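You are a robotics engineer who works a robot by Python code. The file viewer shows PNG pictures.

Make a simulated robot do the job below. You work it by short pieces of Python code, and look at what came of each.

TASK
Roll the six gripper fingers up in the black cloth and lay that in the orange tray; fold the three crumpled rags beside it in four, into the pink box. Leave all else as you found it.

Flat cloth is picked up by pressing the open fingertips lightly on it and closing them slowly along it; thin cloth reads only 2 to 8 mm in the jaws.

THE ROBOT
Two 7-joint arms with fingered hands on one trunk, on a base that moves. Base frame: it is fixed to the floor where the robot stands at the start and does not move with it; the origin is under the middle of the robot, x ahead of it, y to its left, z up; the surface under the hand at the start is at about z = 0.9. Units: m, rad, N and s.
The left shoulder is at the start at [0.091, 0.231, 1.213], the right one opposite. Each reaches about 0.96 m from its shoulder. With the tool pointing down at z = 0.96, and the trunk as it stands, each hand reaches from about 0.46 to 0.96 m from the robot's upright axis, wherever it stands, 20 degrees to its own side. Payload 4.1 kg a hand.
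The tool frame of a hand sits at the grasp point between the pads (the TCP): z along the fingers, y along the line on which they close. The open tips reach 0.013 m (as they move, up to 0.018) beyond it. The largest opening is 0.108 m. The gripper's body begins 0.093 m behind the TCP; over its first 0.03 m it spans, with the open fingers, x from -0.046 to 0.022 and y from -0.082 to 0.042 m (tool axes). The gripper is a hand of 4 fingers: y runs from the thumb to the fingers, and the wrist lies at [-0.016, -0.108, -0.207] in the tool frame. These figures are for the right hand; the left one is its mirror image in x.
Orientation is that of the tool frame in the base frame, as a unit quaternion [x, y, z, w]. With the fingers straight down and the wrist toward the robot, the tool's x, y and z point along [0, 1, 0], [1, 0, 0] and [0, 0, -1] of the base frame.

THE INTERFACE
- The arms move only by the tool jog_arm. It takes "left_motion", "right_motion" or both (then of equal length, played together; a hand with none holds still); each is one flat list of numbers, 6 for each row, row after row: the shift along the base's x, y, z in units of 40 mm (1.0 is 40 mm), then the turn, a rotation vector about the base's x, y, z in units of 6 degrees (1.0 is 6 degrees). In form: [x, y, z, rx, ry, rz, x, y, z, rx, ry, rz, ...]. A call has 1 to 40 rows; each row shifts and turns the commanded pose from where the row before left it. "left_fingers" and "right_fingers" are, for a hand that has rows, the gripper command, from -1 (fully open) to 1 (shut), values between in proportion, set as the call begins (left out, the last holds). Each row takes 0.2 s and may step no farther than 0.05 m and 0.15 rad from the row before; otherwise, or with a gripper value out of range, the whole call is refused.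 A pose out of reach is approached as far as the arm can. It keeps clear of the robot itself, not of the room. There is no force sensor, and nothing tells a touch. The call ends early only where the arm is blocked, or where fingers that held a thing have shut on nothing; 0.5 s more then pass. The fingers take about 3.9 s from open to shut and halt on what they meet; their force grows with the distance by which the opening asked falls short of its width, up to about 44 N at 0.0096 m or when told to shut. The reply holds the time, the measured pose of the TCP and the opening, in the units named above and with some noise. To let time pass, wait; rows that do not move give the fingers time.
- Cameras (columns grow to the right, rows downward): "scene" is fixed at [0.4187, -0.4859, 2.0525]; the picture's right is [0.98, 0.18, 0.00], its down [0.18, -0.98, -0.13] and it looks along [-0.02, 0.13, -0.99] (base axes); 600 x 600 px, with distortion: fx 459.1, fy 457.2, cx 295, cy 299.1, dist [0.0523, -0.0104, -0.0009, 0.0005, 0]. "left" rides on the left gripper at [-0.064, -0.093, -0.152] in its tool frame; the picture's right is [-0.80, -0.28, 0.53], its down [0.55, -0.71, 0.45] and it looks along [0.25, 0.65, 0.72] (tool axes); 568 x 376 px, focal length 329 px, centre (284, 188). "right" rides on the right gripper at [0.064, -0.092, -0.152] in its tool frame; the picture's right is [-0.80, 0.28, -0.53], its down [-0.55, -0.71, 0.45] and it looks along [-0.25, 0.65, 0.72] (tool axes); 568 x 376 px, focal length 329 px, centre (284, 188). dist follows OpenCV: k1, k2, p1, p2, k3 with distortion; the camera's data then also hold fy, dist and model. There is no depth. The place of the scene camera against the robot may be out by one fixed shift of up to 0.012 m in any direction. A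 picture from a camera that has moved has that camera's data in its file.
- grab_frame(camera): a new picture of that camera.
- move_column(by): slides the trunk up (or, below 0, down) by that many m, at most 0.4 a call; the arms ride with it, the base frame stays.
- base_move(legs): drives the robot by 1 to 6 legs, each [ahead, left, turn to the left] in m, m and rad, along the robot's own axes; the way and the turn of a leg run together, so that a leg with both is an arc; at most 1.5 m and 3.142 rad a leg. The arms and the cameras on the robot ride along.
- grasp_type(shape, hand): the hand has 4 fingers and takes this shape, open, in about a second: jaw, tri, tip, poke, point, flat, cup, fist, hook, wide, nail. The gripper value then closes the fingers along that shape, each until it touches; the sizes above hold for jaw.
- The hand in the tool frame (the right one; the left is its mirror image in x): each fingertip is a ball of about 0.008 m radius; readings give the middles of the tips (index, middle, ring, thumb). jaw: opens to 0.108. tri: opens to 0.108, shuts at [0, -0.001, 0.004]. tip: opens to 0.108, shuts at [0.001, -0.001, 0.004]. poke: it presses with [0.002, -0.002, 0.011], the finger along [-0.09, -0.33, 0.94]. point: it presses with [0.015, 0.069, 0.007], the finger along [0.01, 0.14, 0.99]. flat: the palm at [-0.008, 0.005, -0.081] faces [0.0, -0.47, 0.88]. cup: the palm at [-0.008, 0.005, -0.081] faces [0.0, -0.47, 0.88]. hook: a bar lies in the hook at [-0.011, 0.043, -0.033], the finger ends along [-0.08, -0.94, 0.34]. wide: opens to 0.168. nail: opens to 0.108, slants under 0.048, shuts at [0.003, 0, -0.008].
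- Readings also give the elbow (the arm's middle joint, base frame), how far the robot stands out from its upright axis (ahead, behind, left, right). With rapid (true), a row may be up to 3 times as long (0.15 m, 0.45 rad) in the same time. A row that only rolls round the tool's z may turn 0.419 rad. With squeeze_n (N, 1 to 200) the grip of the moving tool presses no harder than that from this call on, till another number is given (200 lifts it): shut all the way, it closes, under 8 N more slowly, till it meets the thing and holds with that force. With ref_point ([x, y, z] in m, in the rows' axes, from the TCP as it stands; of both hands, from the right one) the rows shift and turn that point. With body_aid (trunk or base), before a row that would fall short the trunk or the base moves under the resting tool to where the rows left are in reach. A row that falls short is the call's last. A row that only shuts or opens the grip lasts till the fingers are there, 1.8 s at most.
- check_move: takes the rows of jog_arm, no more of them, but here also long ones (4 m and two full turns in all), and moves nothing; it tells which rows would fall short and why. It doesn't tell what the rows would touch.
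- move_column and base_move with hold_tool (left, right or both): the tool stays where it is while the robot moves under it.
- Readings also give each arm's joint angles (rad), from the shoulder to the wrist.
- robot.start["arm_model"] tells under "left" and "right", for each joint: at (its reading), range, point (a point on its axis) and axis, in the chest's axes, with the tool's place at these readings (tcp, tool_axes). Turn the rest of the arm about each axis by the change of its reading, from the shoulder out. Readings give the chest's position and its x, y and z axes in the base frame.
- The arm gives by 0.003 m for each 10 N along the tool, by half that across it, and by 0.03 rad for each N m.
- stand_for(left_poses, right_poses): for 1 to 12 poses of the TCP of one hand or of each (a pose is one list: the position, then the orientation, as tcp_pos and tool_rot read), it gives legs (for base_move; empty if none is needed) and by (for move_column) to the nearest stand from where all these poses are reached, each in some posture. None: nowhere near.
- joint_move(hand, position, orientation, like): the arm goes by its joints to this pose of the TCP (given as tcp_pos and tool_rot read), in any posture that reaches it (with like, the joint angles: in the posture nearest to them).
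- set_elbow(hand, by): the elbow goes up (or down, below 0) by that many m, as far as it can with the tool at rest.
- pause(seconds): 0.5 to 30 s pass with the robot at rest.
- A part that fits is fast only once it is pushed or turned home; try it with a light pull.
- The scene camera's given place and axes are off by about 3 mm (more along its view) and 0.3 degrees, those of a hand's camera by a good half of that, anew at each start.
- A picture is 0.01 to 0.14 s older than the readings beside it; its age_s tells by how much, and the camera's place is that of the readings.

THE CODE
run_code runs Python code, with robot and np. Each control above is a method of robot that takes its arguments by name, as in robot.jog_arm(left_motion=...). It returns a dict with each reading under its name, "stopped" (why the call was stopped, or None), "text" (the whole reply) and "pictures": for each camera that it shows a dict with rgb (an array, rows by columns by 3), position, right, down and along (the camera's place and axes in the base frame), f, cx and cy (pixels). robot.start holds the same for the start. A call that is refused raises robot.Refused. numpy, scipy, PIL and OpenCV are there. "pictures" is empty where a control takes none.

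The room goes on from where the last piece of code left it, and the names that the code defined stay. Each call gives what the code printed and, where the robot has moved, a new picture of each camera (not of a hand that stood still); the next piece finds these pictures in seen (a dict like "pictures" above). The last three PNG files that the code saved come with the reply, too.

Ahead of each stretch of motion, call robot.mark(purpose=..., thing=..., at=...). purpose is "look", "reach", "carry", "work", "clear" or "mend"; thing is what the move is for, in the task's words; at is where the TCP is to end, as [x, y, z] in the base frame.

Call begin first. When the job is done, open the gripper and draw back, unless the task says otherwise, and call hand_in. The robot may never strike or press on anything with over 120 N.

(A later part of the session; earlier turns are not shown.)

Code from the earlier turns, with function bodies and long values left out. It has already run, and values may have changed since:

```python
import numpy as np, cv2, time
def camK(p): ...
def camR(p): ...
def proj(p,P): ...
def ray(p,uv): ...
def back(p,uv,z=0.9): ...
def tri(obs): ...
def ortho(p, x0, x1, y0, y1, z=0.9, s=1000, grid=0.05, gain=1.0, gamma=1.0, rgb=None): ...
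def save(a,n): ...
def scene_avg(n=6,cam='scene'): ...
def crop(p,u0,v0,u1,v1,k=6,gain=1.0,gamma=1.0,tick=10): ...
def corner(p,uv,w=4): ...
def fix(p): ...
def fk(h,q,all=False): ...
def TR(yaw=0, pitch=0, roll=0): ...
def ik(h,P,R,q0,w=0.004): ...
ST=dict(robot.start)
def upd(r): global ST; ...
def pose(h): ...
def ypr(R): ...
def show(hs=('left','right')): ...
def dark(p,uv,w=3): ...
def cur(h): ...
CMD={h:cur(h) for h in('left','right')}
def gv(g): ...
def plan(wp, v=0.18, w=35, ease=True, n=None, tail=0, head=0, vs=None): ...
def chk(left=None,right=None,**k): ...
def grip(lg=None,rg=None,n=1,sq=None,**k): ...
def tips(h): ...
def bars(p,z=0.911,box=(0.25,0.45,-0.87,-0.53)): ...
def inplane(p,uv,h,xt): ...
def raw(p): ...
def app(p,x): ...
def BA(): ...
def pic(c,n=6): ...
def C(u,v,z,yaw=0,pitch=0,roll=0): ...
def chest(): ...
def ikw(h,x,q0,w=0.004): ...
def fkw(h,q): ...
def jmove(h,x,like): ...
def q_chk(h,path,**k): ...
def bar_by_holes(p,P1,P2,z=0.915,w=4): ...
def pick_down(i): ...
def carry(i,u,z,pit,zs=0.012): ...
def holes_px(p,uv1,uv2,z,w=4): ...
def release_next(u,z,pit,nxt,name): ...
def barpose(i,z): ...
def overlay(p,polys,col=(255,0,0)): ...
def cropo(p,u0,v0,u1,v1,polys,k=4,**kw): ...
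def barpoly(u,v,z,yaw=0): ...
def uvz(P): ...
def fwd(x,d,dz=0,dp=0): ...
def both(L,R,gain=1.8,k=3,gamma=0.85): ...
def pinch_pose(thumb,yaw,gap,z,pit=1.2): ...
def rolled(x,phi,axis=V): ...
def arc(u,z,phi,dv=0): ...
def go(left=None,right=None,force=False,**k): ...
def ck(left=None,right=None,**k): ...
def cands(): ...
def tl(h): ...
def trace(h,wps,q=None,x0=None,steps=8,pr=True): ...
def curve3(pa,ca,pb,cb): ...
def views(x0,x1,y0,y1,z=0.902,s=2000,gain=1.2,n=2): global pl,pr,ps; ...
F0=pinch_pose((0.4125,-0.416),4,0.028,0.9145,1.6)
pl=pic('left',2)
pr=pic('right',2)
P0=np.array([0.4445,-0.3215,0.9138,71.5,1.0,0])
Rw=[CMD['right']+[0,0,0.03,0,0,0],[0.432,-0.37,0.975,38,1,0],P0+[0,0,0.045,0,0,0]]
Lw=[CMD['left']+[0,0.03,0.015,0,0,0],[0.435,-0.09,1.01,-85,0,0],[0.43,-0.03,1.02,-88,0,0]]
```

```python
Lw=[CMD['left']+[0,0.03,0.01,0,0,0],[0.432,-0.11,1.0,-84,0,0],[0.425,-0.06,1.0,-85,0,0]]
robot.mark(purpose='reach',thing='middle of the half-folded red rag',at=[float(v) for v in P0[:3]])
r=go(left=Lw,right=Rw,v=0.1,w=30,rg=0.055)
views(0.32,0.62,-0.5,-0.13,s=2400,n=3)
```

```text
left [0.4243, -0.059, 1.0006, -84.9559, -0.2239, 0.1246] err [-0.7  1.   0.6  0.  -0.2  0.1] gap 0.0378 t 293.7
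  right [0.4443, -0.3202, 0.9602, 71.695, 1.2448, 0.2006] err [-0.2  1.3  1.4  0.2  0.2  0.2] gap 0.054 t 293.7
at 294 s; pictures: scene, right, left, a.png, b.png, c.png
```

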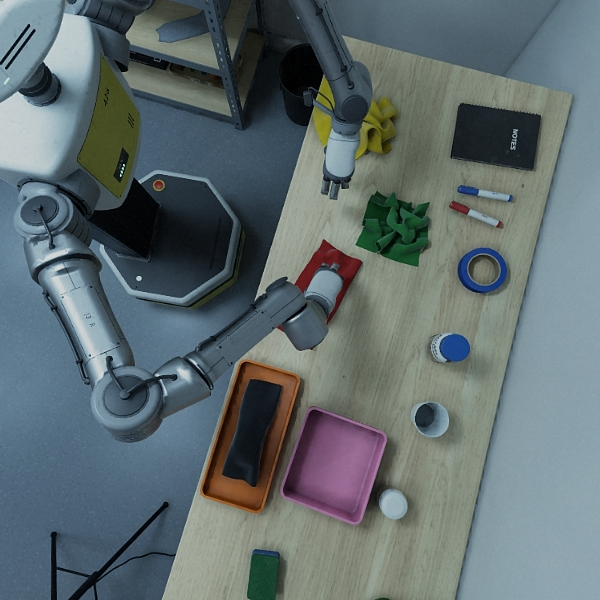

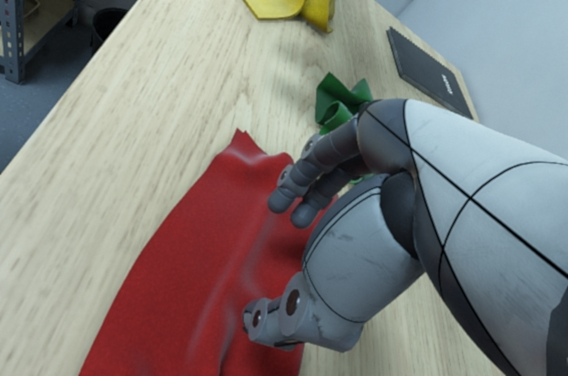

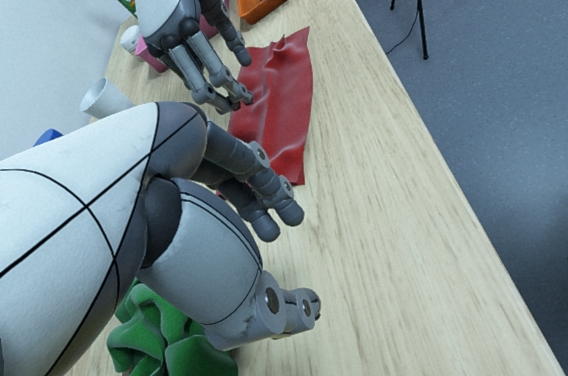

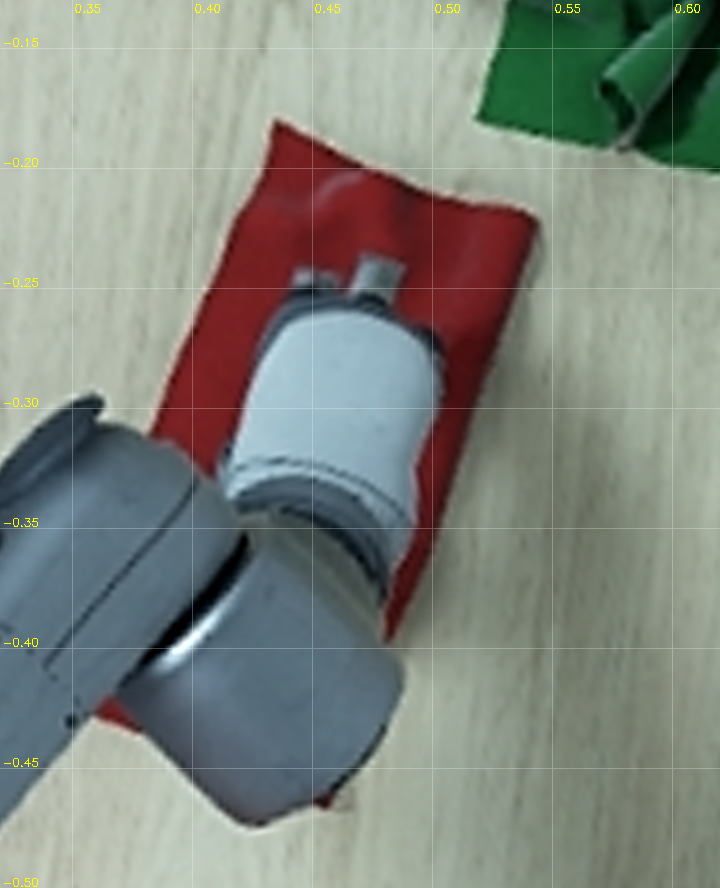

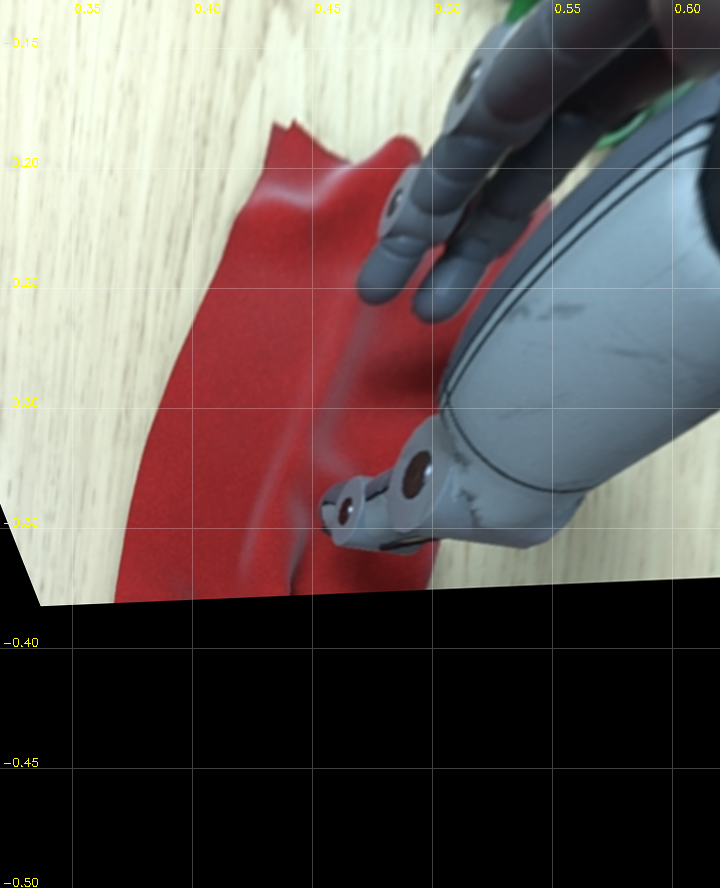

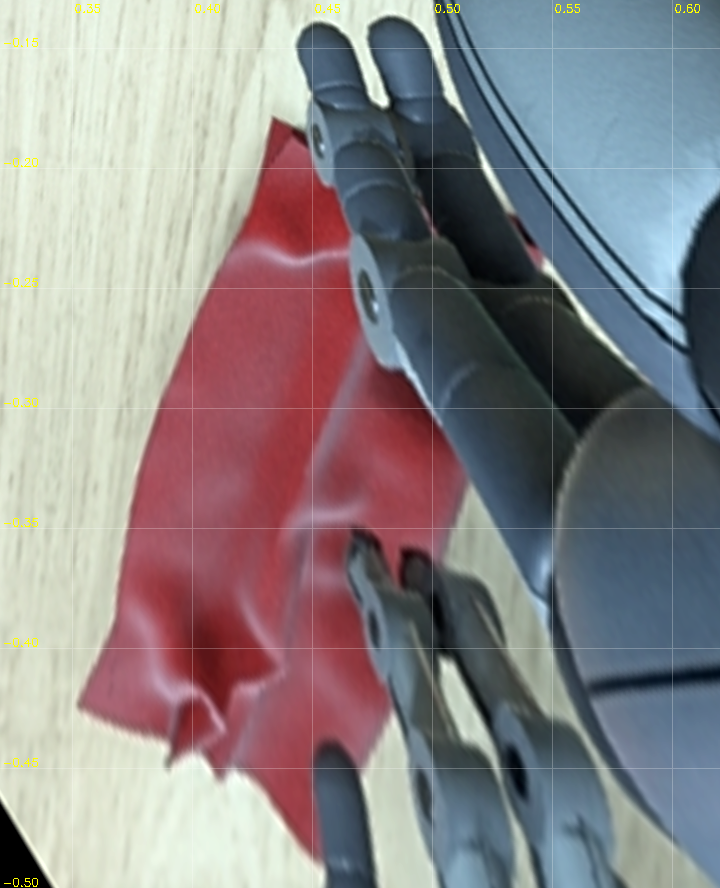

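```python
P0=np.array([0.4455,-0.3245,0.9138,71.5,1.0,0])
r=go(right=[P0+[0,0,0.014,0,0,0],P0],vs=[0.07,0.025],tail=1)
print(tips('right'))
robot.mark(purpose='work',thing='pinch both layers at the middle of the red rag',at=[float(v) for v in P0[:3]])
r=go(right=[P0+[0,0,0.0003,0,0,0]],rg=0,sq=15,n=10,ease=False,tail=3)
print(tl('right'))
pl=pic('left',2); pr=pic('right',2)
save(np.vstack([crop(pl,180,20,380,200,k=4,gain=1.3),crop(pr,120,150,360,376,k=4,gain=1.3)[:,:800]]),'a.png')
```

```text
right [0.446, -0.3234, 0.9151, 71.4687, 1.244, 0.2029] err [ 0.5  1.1  1.3 -0.   0.2  0.2] gap 0.054 t 295.4
[[ 0.4486 -0.2874  0.9123]
 [ 0.4666 -0.2934  0.9116]
 [ 0.4694 -0.34    0.9745]
 [ 0.4368 -0.3578  0.9114]]
  right [0.4461, -0.3234, 0.9152, 71.4687, 1.244, 0.2029] err [ 0.6  1.1  1.1 -0.   0.2  0.2] gap 0.0 t 301.3
[[0.011, 0.0019, 0.0038], [-0.0126, -0.0068, 0.0003], [-0.0285, -0.0054, -0.071], [0.0015, -0.0041, 0.0022]]
at 301 s; pictures: scene, right, a.png
```

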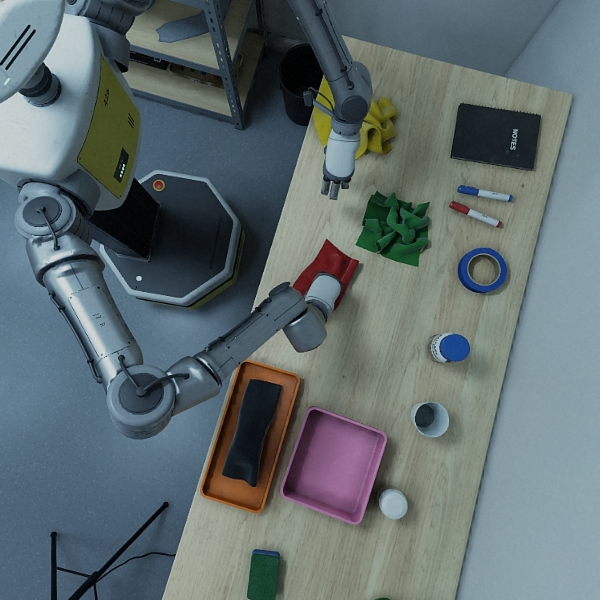

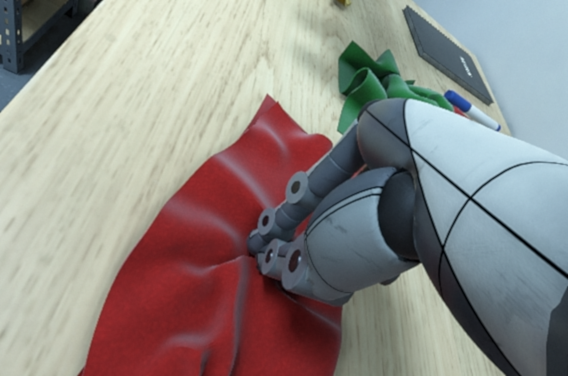

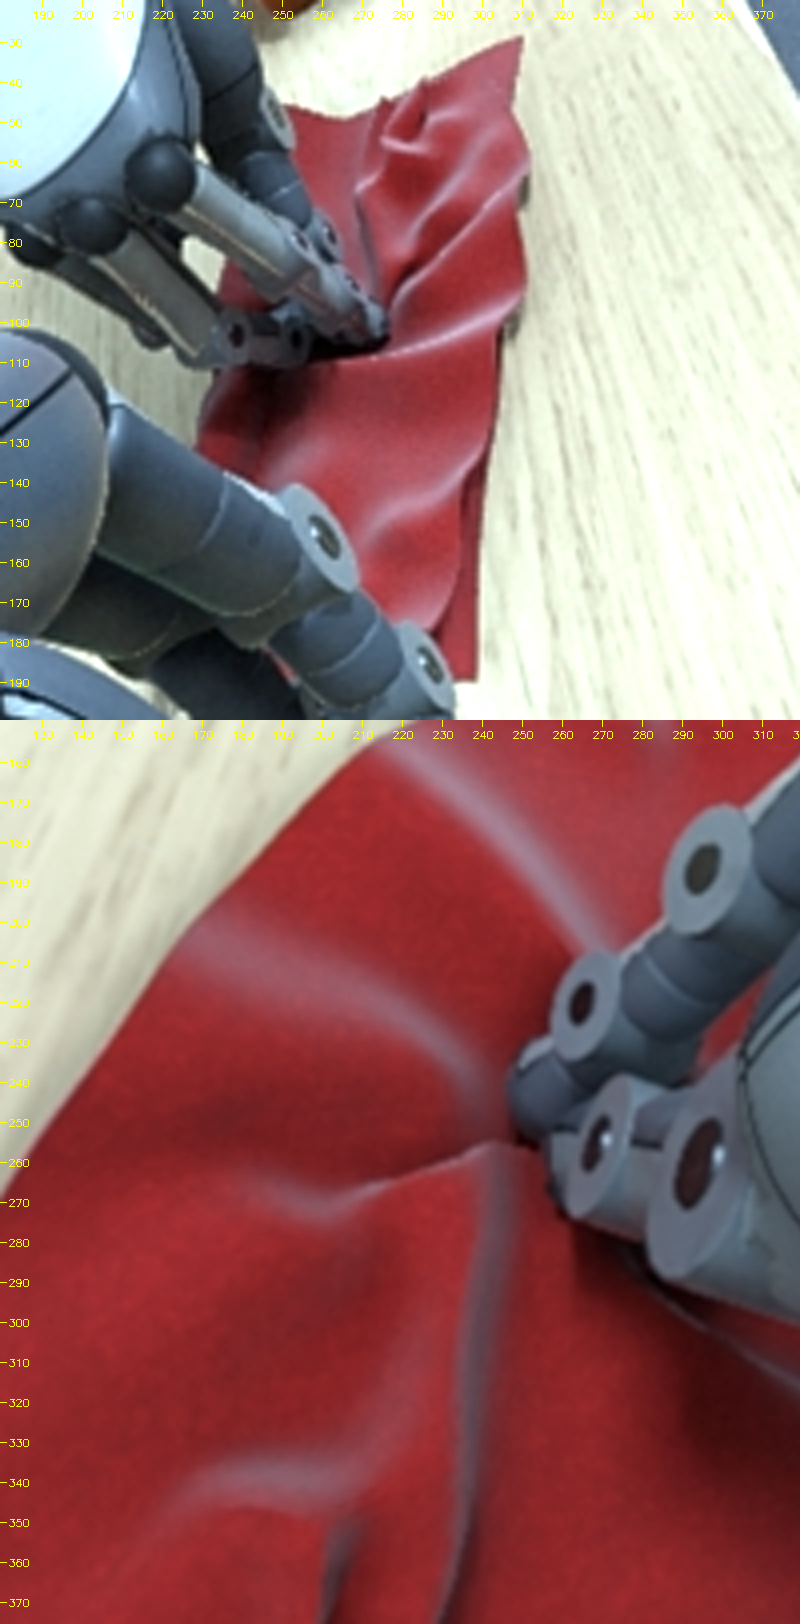

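```python
views(0.32,0.62,-0.5,-0.13,s=2400,n=3)
save(crop(pr,200,180,360,340,k=6,gain=1.5),'b.png')
print(r['text'])
```

```text
t: 301.3
left_tcp_pos: [0.4245, -0.0592, 1.0005]
left_tool_rot: [0.999, 0.044, 0.0, -0.002]
left_finger_gap: 0.0378
left_shape: tri
left_fingertips: [[-0.0097, 0.0258, 0.0038], [0.0091, 0.0268, 0.0037], [0.0273, -0.0078, -0.06], [0.0024, -0.0266, 0.0037]]
left_joint angles: [2.264, 0.565, -2.452, 1.632, -2.707, -0.567, -1.614]
left_elbow: [0.217, 0.142, 1.456]
right_tcp_pos: [0.4461, -0.3234, 0.9152]
right_tool_rot: [0.161, 0.987, 0.011, 0.0]
right_finger_gap: 0.0
right_shape: tri
right_fingertips: [[0.011, 0.0019, 0.0038], [-0.0126, -0.0068, 0.0003], [-0.0285, -0.0054, -0.071], [0.0015, -0.0041, 0.0022]]
right_joint angles: [1.58, 1.236, -1.805, 1.915, 2.087, -0.501, -0.609]
right_elbow: [0.178, -0.61, 1.29]
right joints allow a turn about the tool's z of: [0.175, -2.967]
trunk travel left (down, up): [-0.695, 0.245]
robot x, y, heading: [-0.1734, -0.1074, 0.017]
stands out: [0.67, 0.29, 0.31, 0.6]
chest position: [-0.1657, -0.1044, 1.1874]
chest axes: [[0.9999, 0.0116, -0.0045], [-0.0115, 0.9999, 0.0012], [0.0045, -0.0011, 1.0]]
at 301 s; pictures: a.png, c.png, b.png
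```

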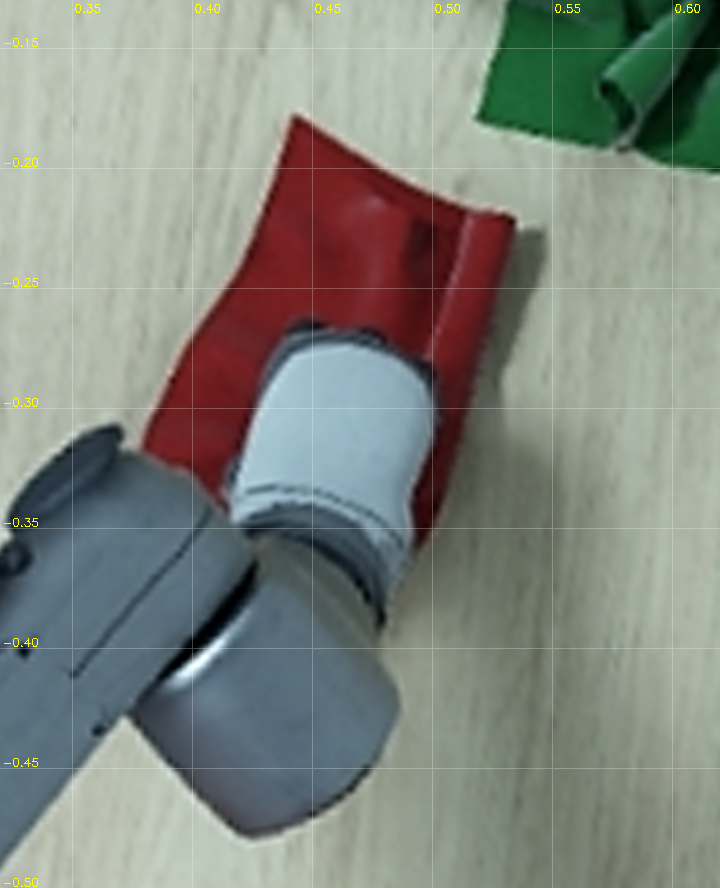

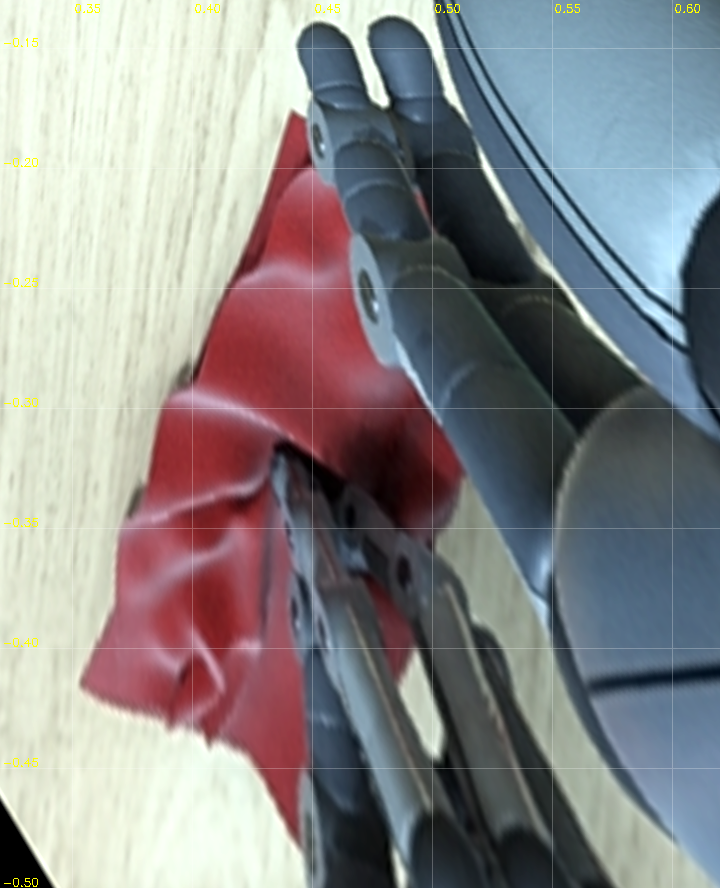

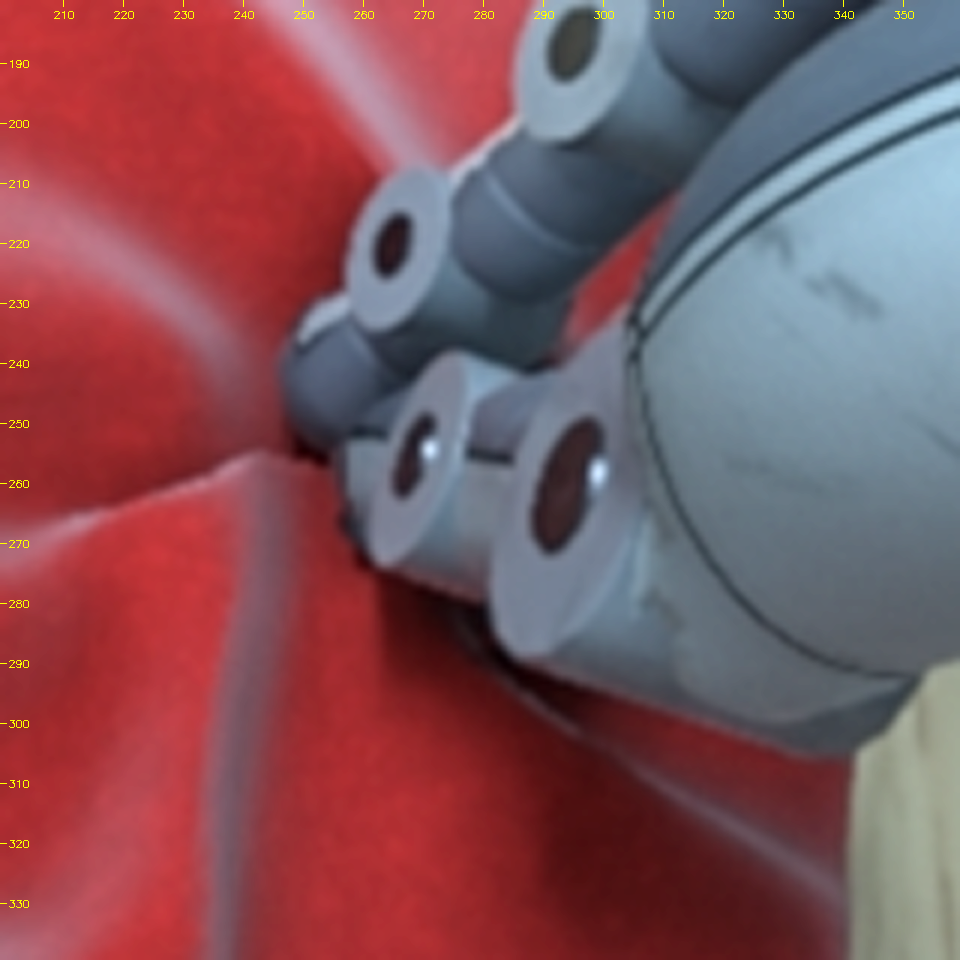

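```python
robot.mark(purpose='mend',thing='flatten the middle of the red rag and let go',at=[0.47,-0.30,0.97])
r=go(right=[P0+[0,0,0.001,0,0,0]],rg=0.036,n=6,ease=False,tail=0)
Rw=[P0+[0,0,0.03,0,0,0],[0.50,-0.275,0.975,72,1,0]]
Lw=[[0.43,-0.08,0.995,-92,0,0],[0.445,-0.14,0.975,-105,0,0]]
print(ck(left=Lw,right=Rw,v=0.1,w=30))
robot.mark(purpose='reach',thing='corners of the left end of the half-folded red rag',at=[0.447,-0.2,0.914])
r=go(left=Lw,right=Rw,v=0.1,w=30,lg=0.036)
views(0.32,0.62,-0.5,-0.13,s=2400,n=3)
```

```text
right [0.4461, -0.3233, 0.9151, 71.4687, 1.244, 0.2029] err [ 0.6  1.2  0.3 -0.   0.2  0.2] gap 0.0305 t 303.5
(7, 'every row is in reach')
  left [0.4443, -0.1396, 0.9751, -105.0605, 0.1136, 0.015] err [-0.7  0.4  0.1 -0.1  0.1  0. ] gap 0.037 t 305.4
  right [0.5006, -0.2738, 0.9761, 72.0503, 1.209, 0.4229] err [0.6 1.2 1.1 0.1 0.2 0.4] gap 0.0343 t 305.4
at 305 s; pictures: scene, right, left, a.png, b.png, c.png
```

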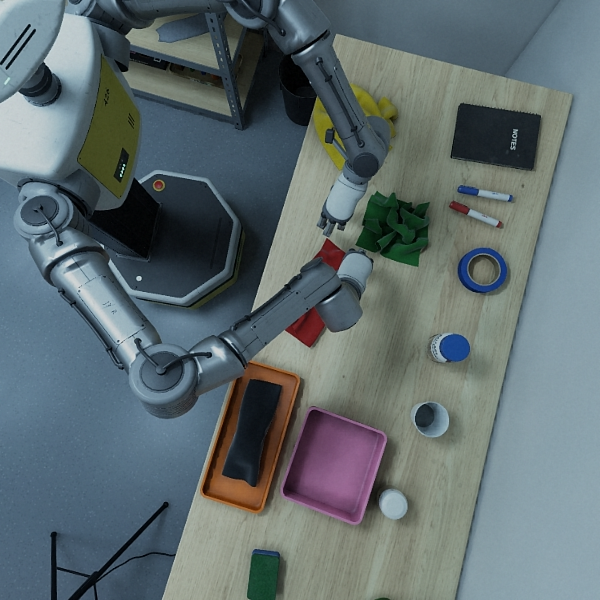

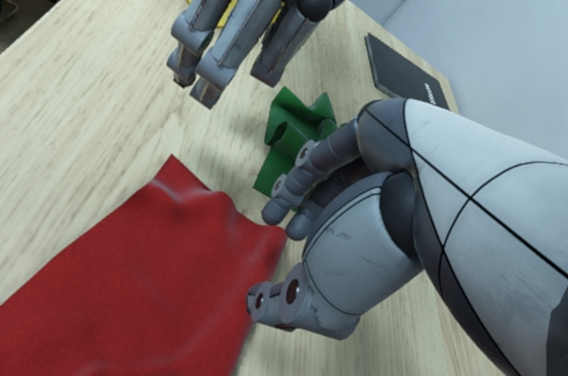

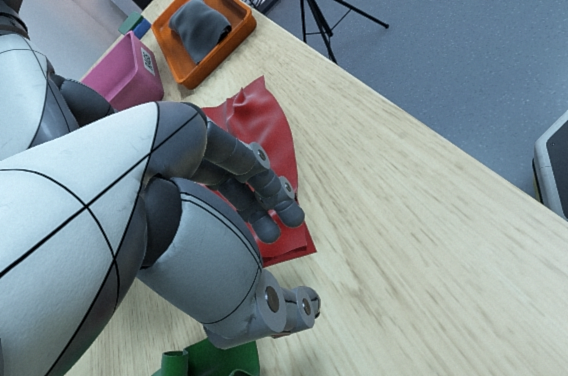

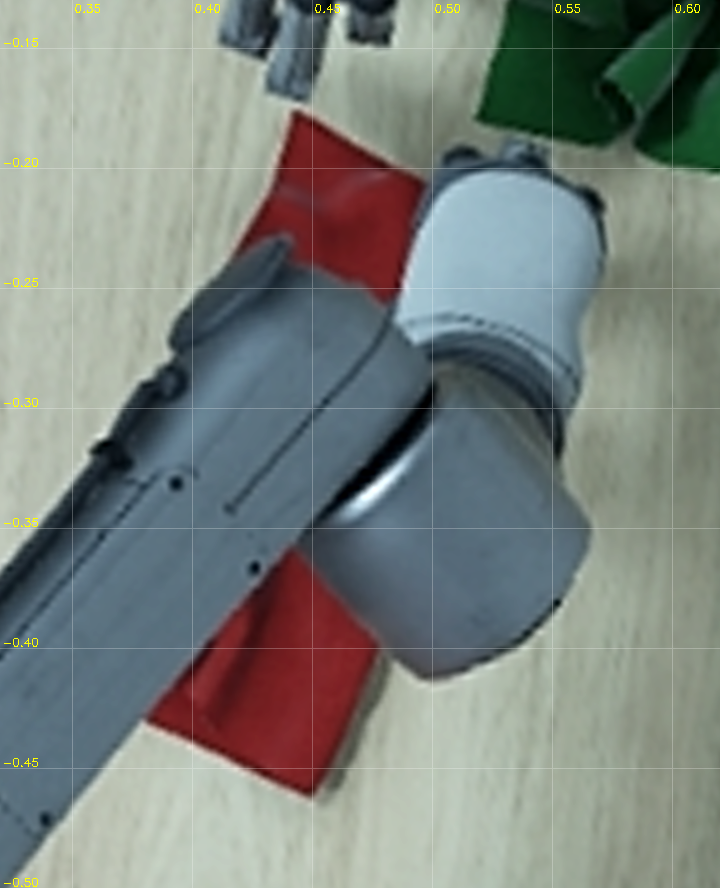

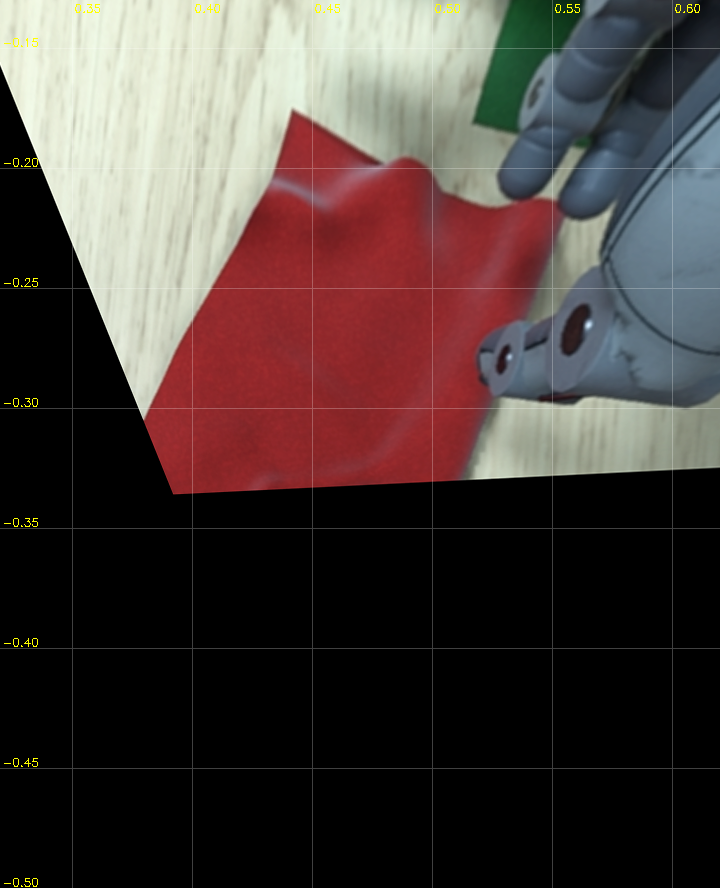

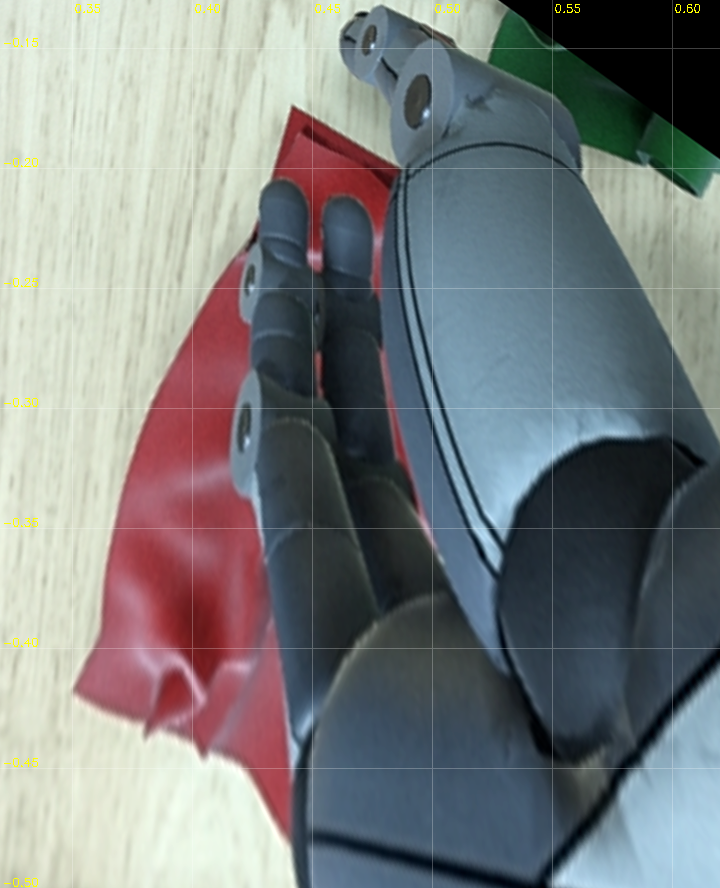

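```python
pl=pic('left',5); pr=pic('right',5)
save(ortho(pl,0.41,0.53,-0.26,-0.16,z=0.902,s=7000,grid=0.01,gain=1.4),'a.png')
save(ortho(pr,0.41,0.57,-0.29,-0.16,z=0.902,s=6000,grid=0.01,gain=1.4),'b.png')
e1=np.array([0.32,0.947]); e2=np.array([-0.947,0.32]); K=np.array([0.543,-0.222])
T=K-0.028*e1+0.007*e2
L0=pinch_pose((0.4525,-0.1835),-110,0.044,0.9135,2.2)
for yaw,lean in[(115,0),(115,8),(105,8),(100,5),(90,0),(72,0)]:
    R0=rolled([T[0],T[1],0.915,yaw,0,0],lean,axis=[e1[0],e1[1],0])
    print(yaw,lean,R0.round(3),TR(*R0[3:])[:,2].round(2),ck(left=[L0+[0,0,0.03,0,0,0],L0,fwd(L0,0.02)],right=[R0+[0,0,0.04,0,0,0],R0,R0],v=0.1,w=30))
```

```text
115 0 [  0.527  -0.246   0.915 115.     -0.      0.   ] [ 0.  0. -1.] (13, 'every row is in reach')
115 8 [  0.527  -0.246   0.915 114.72    5.512   5.802] [-0.13  0.04 -0.99] (14, 'every row is in reach')
105 8 [  0.527  -0.246   0.915 104.742   4.424   6.669] [-0.13  0.04 -0.99] (11, 'every row is in reach')
100 5 [ 0.527 -0.246  0.915 99.908  2.396  4.388] [-0.08  0.03 -1.  ] (10, 'every row is in reach')
90 0 [ 0.527 -0.246  0.915 90.    -0.     0.   ] [ 0.  0. -1.] (8, 'every row is in reach')
72 0 [ 0.527 -0.246  0.915 72.    -0.     0.   ] [ 0.  0. -1.] (8, 'every row is in reach')
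at 305 s; pictures: scene, a.png, b.png
```

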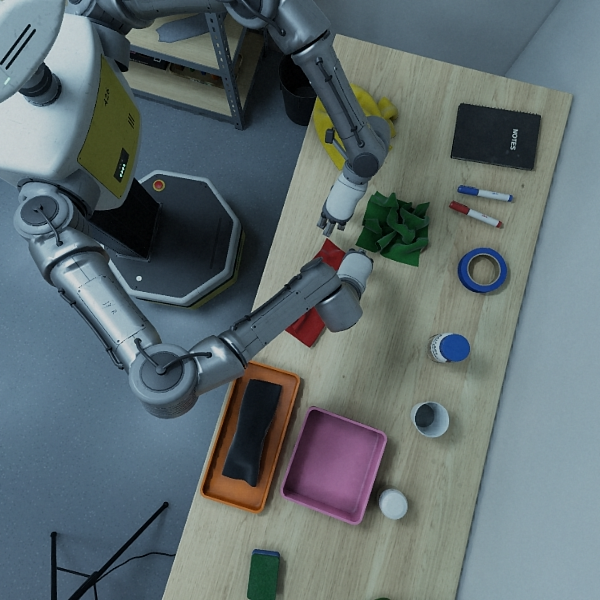

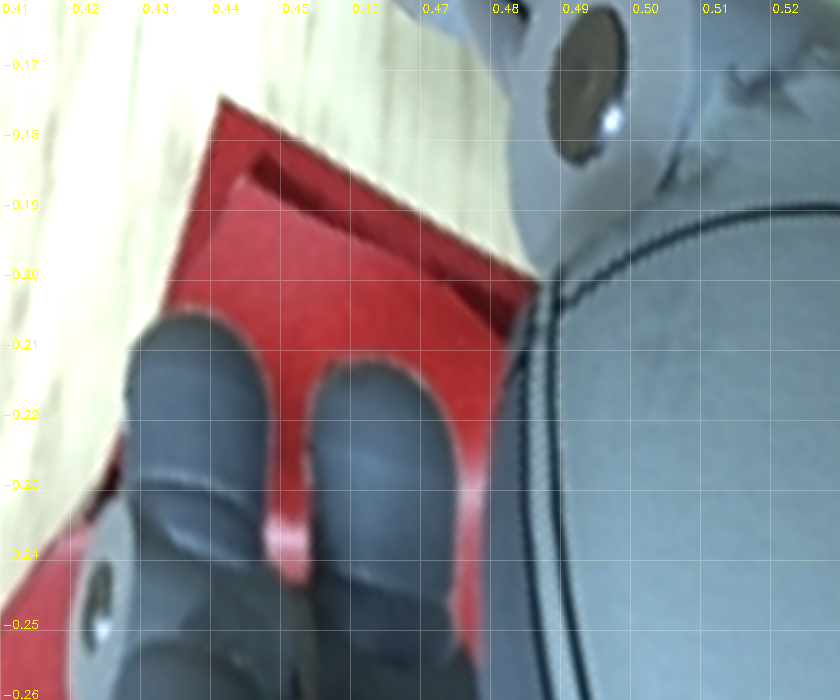

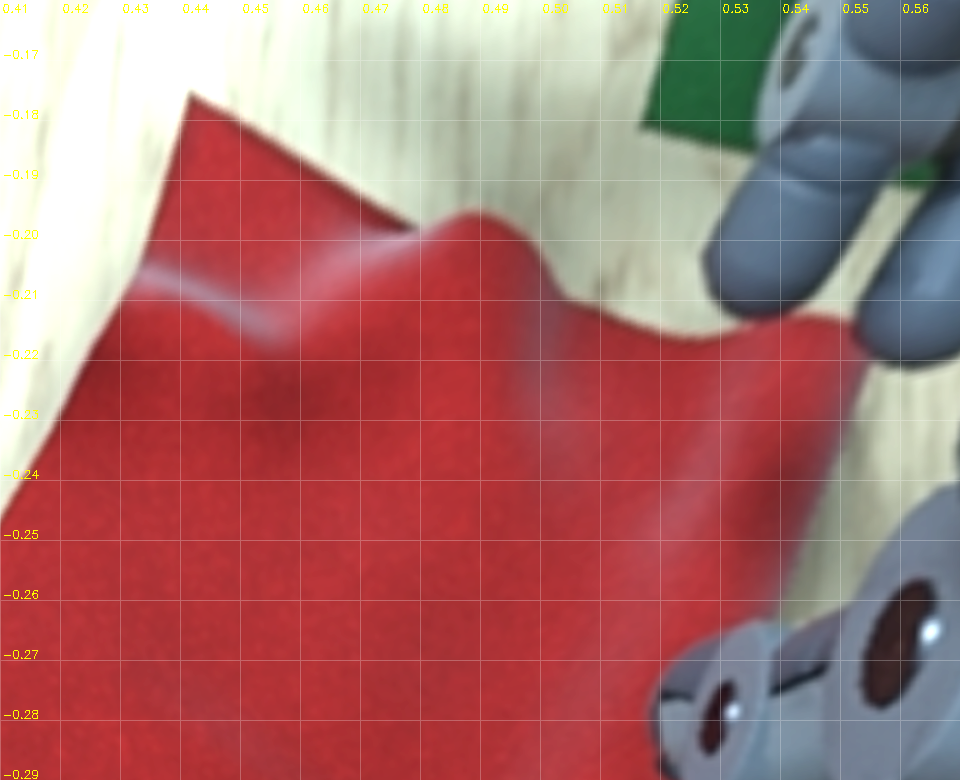

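```python
K=np.array([0.544,-0.221]); T=K-0.033*e1+0.007*e2
L0=pinch_pose((0.456,-0.1822),-106,0.044,0.9132,2.2)
R0=rolled([T[0],T[1],0.9147,108,0,0],8,axis=[e1[0],e1[1],0])
print(L0,R0)
r=go(left=[L0+[0,0.004,0.04,0,0,0],L0+[0,0,0.014,0,0,0],L0],right=[R0+[0,0,0.045,-3,0,0],R0+[0,0,0.018,0,0,0],R0],vs=[0.08,0.06,0.025],w=30,lg=0.044,rg=0.046,tail=1)
print(tips('left'),tips('right'))
pl=pic('left',2); pr=pic('right',2)
save(np.vstack([crop(pl,200,170,400,370,k=4,gain=1.3),crop(pr,160,150,360,350,k=4,gain=1.3)]),'a.png')
```

```text
[   0.4477   -0.211     0.9132 -106.        2.2       0.    ] [  0.5268  -0.25     0.9147 107.7322   4.7658   6.429 ]
  left [0.4477, -0.2102, 0.9146, -105.9882, 2.1724, 0.1894] err [-0.   0.8  1.4  0.  -0.   0.2] gap 0.0435 t 308.4
  right [0.5273, -0.2485, 0.9163, 107.7209, 5.05, 6.2997] err [ 0.5  1.5  1.6 -0.   0.3 -0.1] gap 0.044 t 308.4
[[ 0.4296 -0.235   0.9113]
 [ 0.4476 -0.2415  0.912 ]
 [ 0.4765 -0.208   0.9744]
 [ 0.4585 -0.1833  0.9101]] [[ 0.508  -0.2227  0.9162]
 [ 0.5262 -0.218   0.9141]
 [ 0.5628 -0.2498  0.9721]
 [ 0.5396 -0.2769  0.9103]]
at 308 s; pictures: scene, right, left, a.png
```

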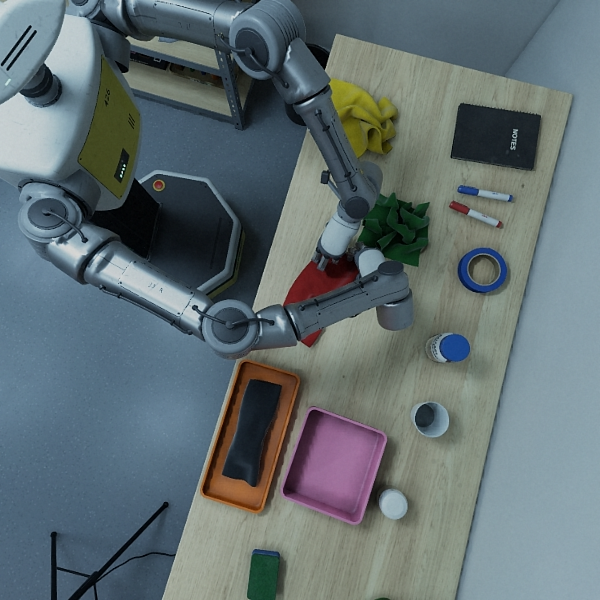

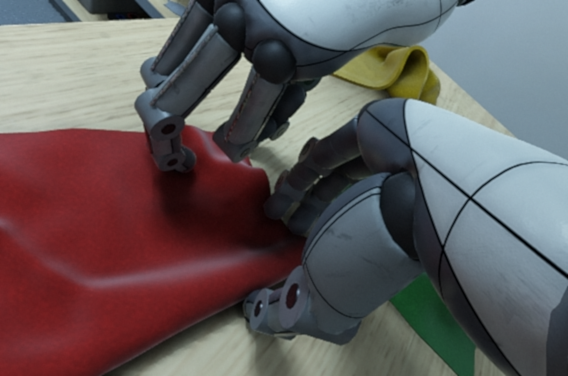

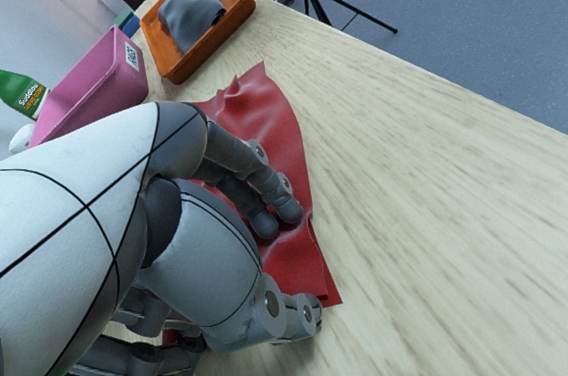

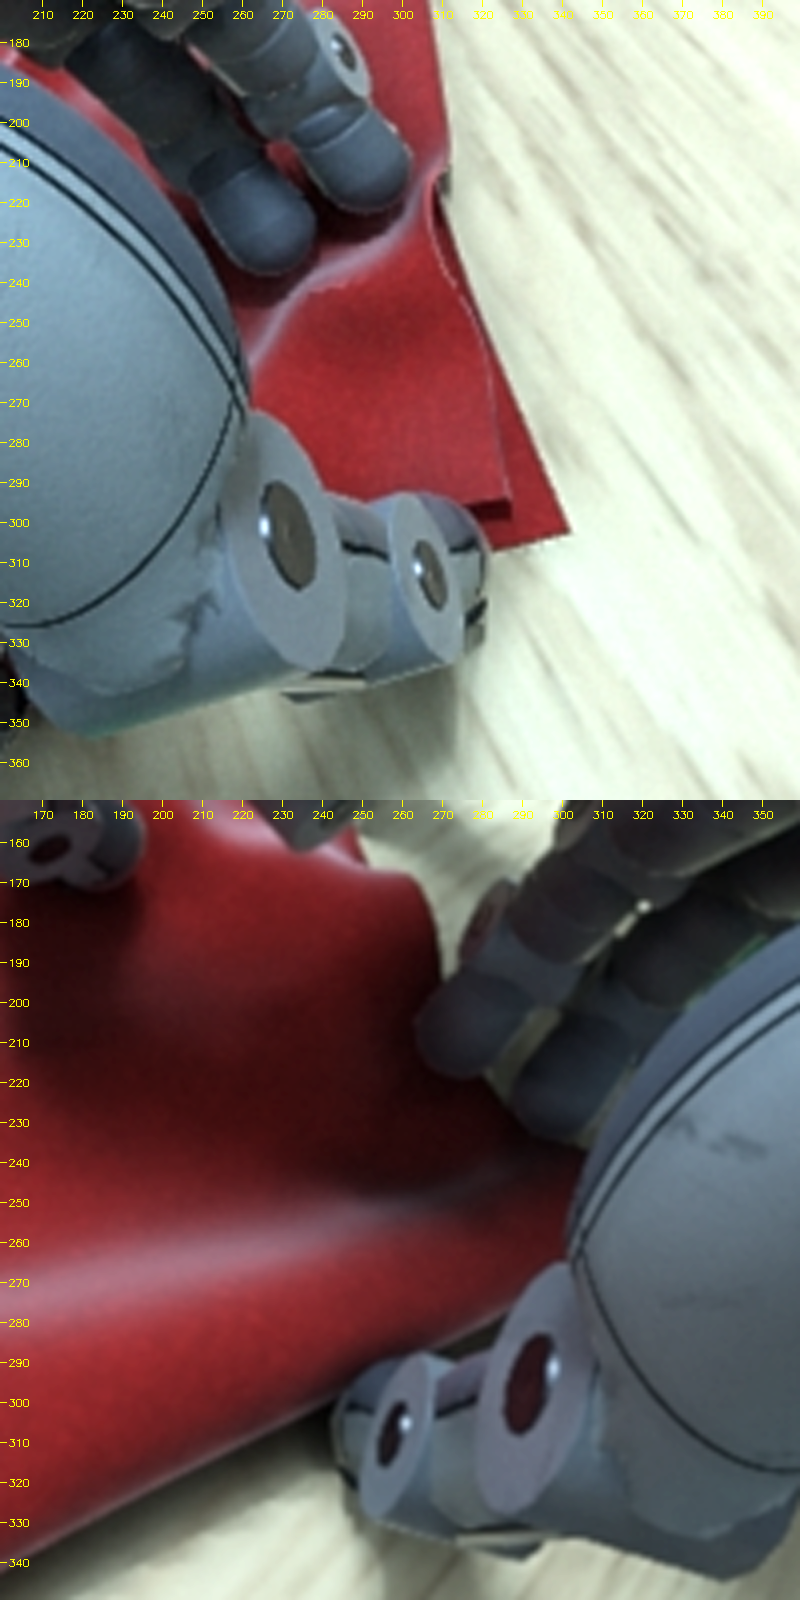

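```python
L1=fwd(L0,0.019,dp=0.0); R1=R0+[-0.002,0,-0.0015,0,0,0]
robot.mark(purpose='work',thing='pinch both corners of the left end of the red rag',at=[float(v) for v in L1[:3]])
r=go(left=[L1],right=[R1],lg=0,rg=0,sq=15,n=8,ease=False,tail=2)
print(tl('left')); print(tl('right'))
pl=pic('left',2); pr=pic('right',2)
save(np.vstack([crop(pl,200,170,400,370,k=4,gain=1.3),crop(pr,160,150,360,350,k=4,gain=1.3)]),'a.png')
```

```text
left [0.4421, -0.229, 0.9155, -105.9887, 2.2859, 0.2053] err [-0.4  0.3  2.3  0.   0.1  0.2] gap 0.0 t 310.8
  right [0.5252, -0.2477, 0.9164, 107.7039, 5.2933, 6.3784] err [ 0.4  2.3  3.2 -0.   0.5 -0.1] gap 0.0 t 310.8
[[-0.0087, 0.0039, 0.0051], [0.0081, 0.0032, 0.004], [0.0259, -0.0081, -0.0637], [-0.0, -0.0117, 0.0043]]
[[0.0109, 0.0027, 0.0049], [-0.0103, 0.0054, 0.0044], [-0.0267, -0.0072, -0.0636], [-0.0002, -0.0109, 0.0041]]
at 311 s; pictures: scene, right, left, a.png
```

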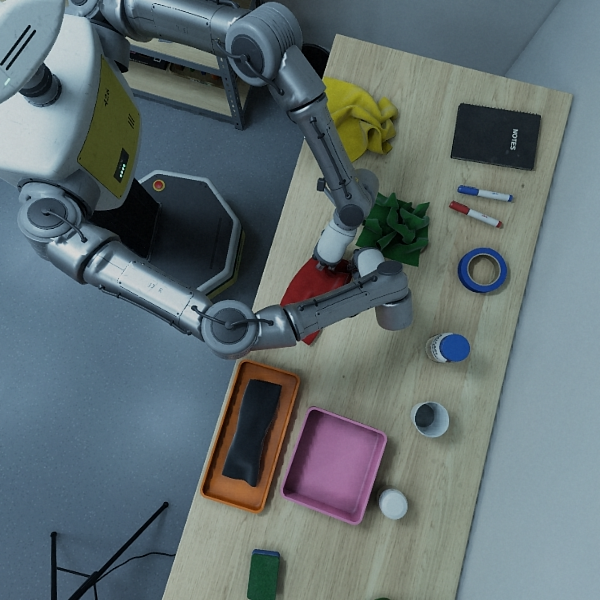

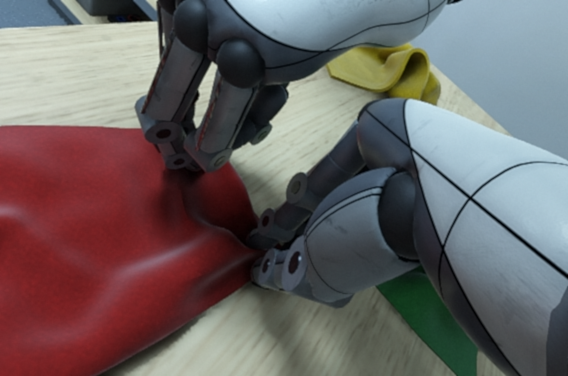

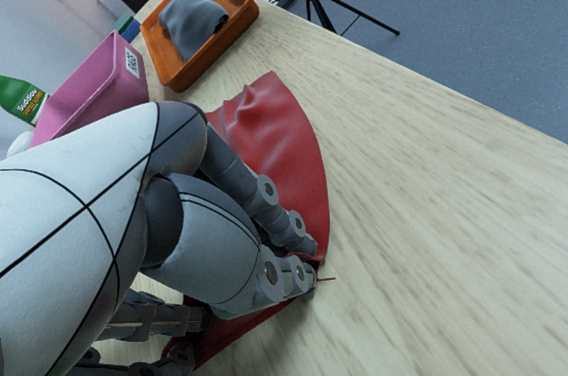

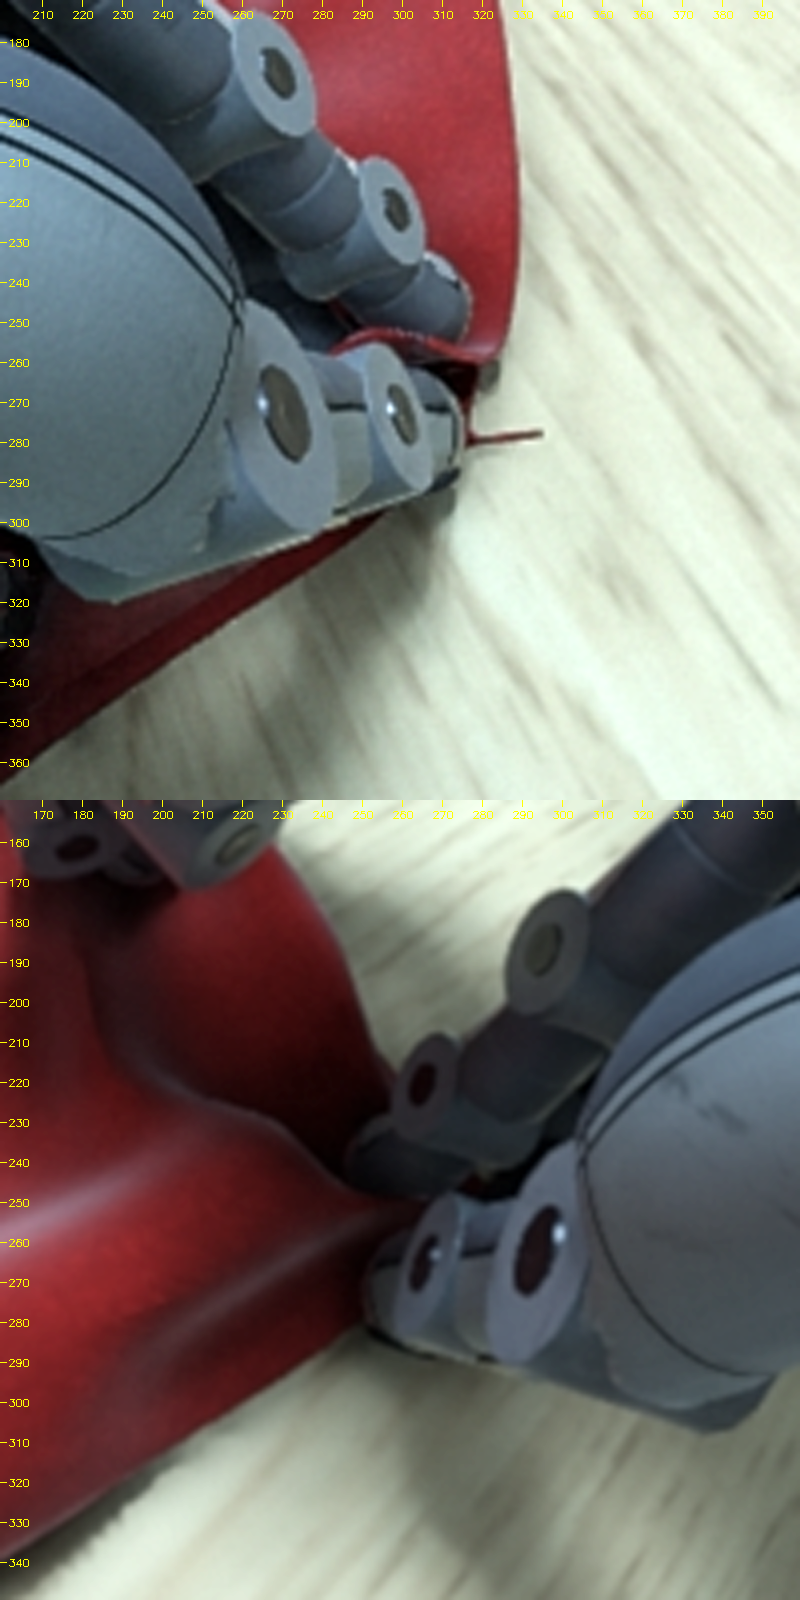

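```python
robot.mark(purpose='carry',thing='half-folded red rag by its left end',at=[0.44,-0.235,1.2])
L2=L1+[-0.002,-0.002,0.055,0,-2.2,0]; R2=R1+[0.002,0,0.055,0,0,0]
r=go(left=[L2],right=[R2],v=0.06)
print(tl('left')); print(tl('right'))
pl=pic('left',2); pr=pic('right',2)
save(np.vstack([crop(pl,200,170,400,370,k=4,gain=1.3),crop(pr,160,150,360,350,k=4,gain=1.3)]),'a.png')
```

```text
left [0.4405, -0.231, 0.9688, -105.9847, 0.227, 0.0319] err [0.  0.3 0.6 0.  0.2 0. ] gap 0.0 t 312.8
  right [0.5278, -0.2488, 0.9689, 107.7203, 4.8587, 6.5614] err [ 1.   1.2  0.7 -0.   0.1  0.1] gap 0.0 t 312.8
[[-0.0096, 0.0017, 0.0042], [0.0118, 0.0027, 0.005], [0.0267, -0.0041, -0.0714], [0.0005, -0.0109, 0.0035]]
[[0.0109, 0.0019, 0.0032], [-0.0126, 0.0031, 0.0036], [-0.0263, -0.005, -0.0709], [0.0011, -0.0097, 0.0044]]
at 313 s; pictures: scene, right, left, a.png
```

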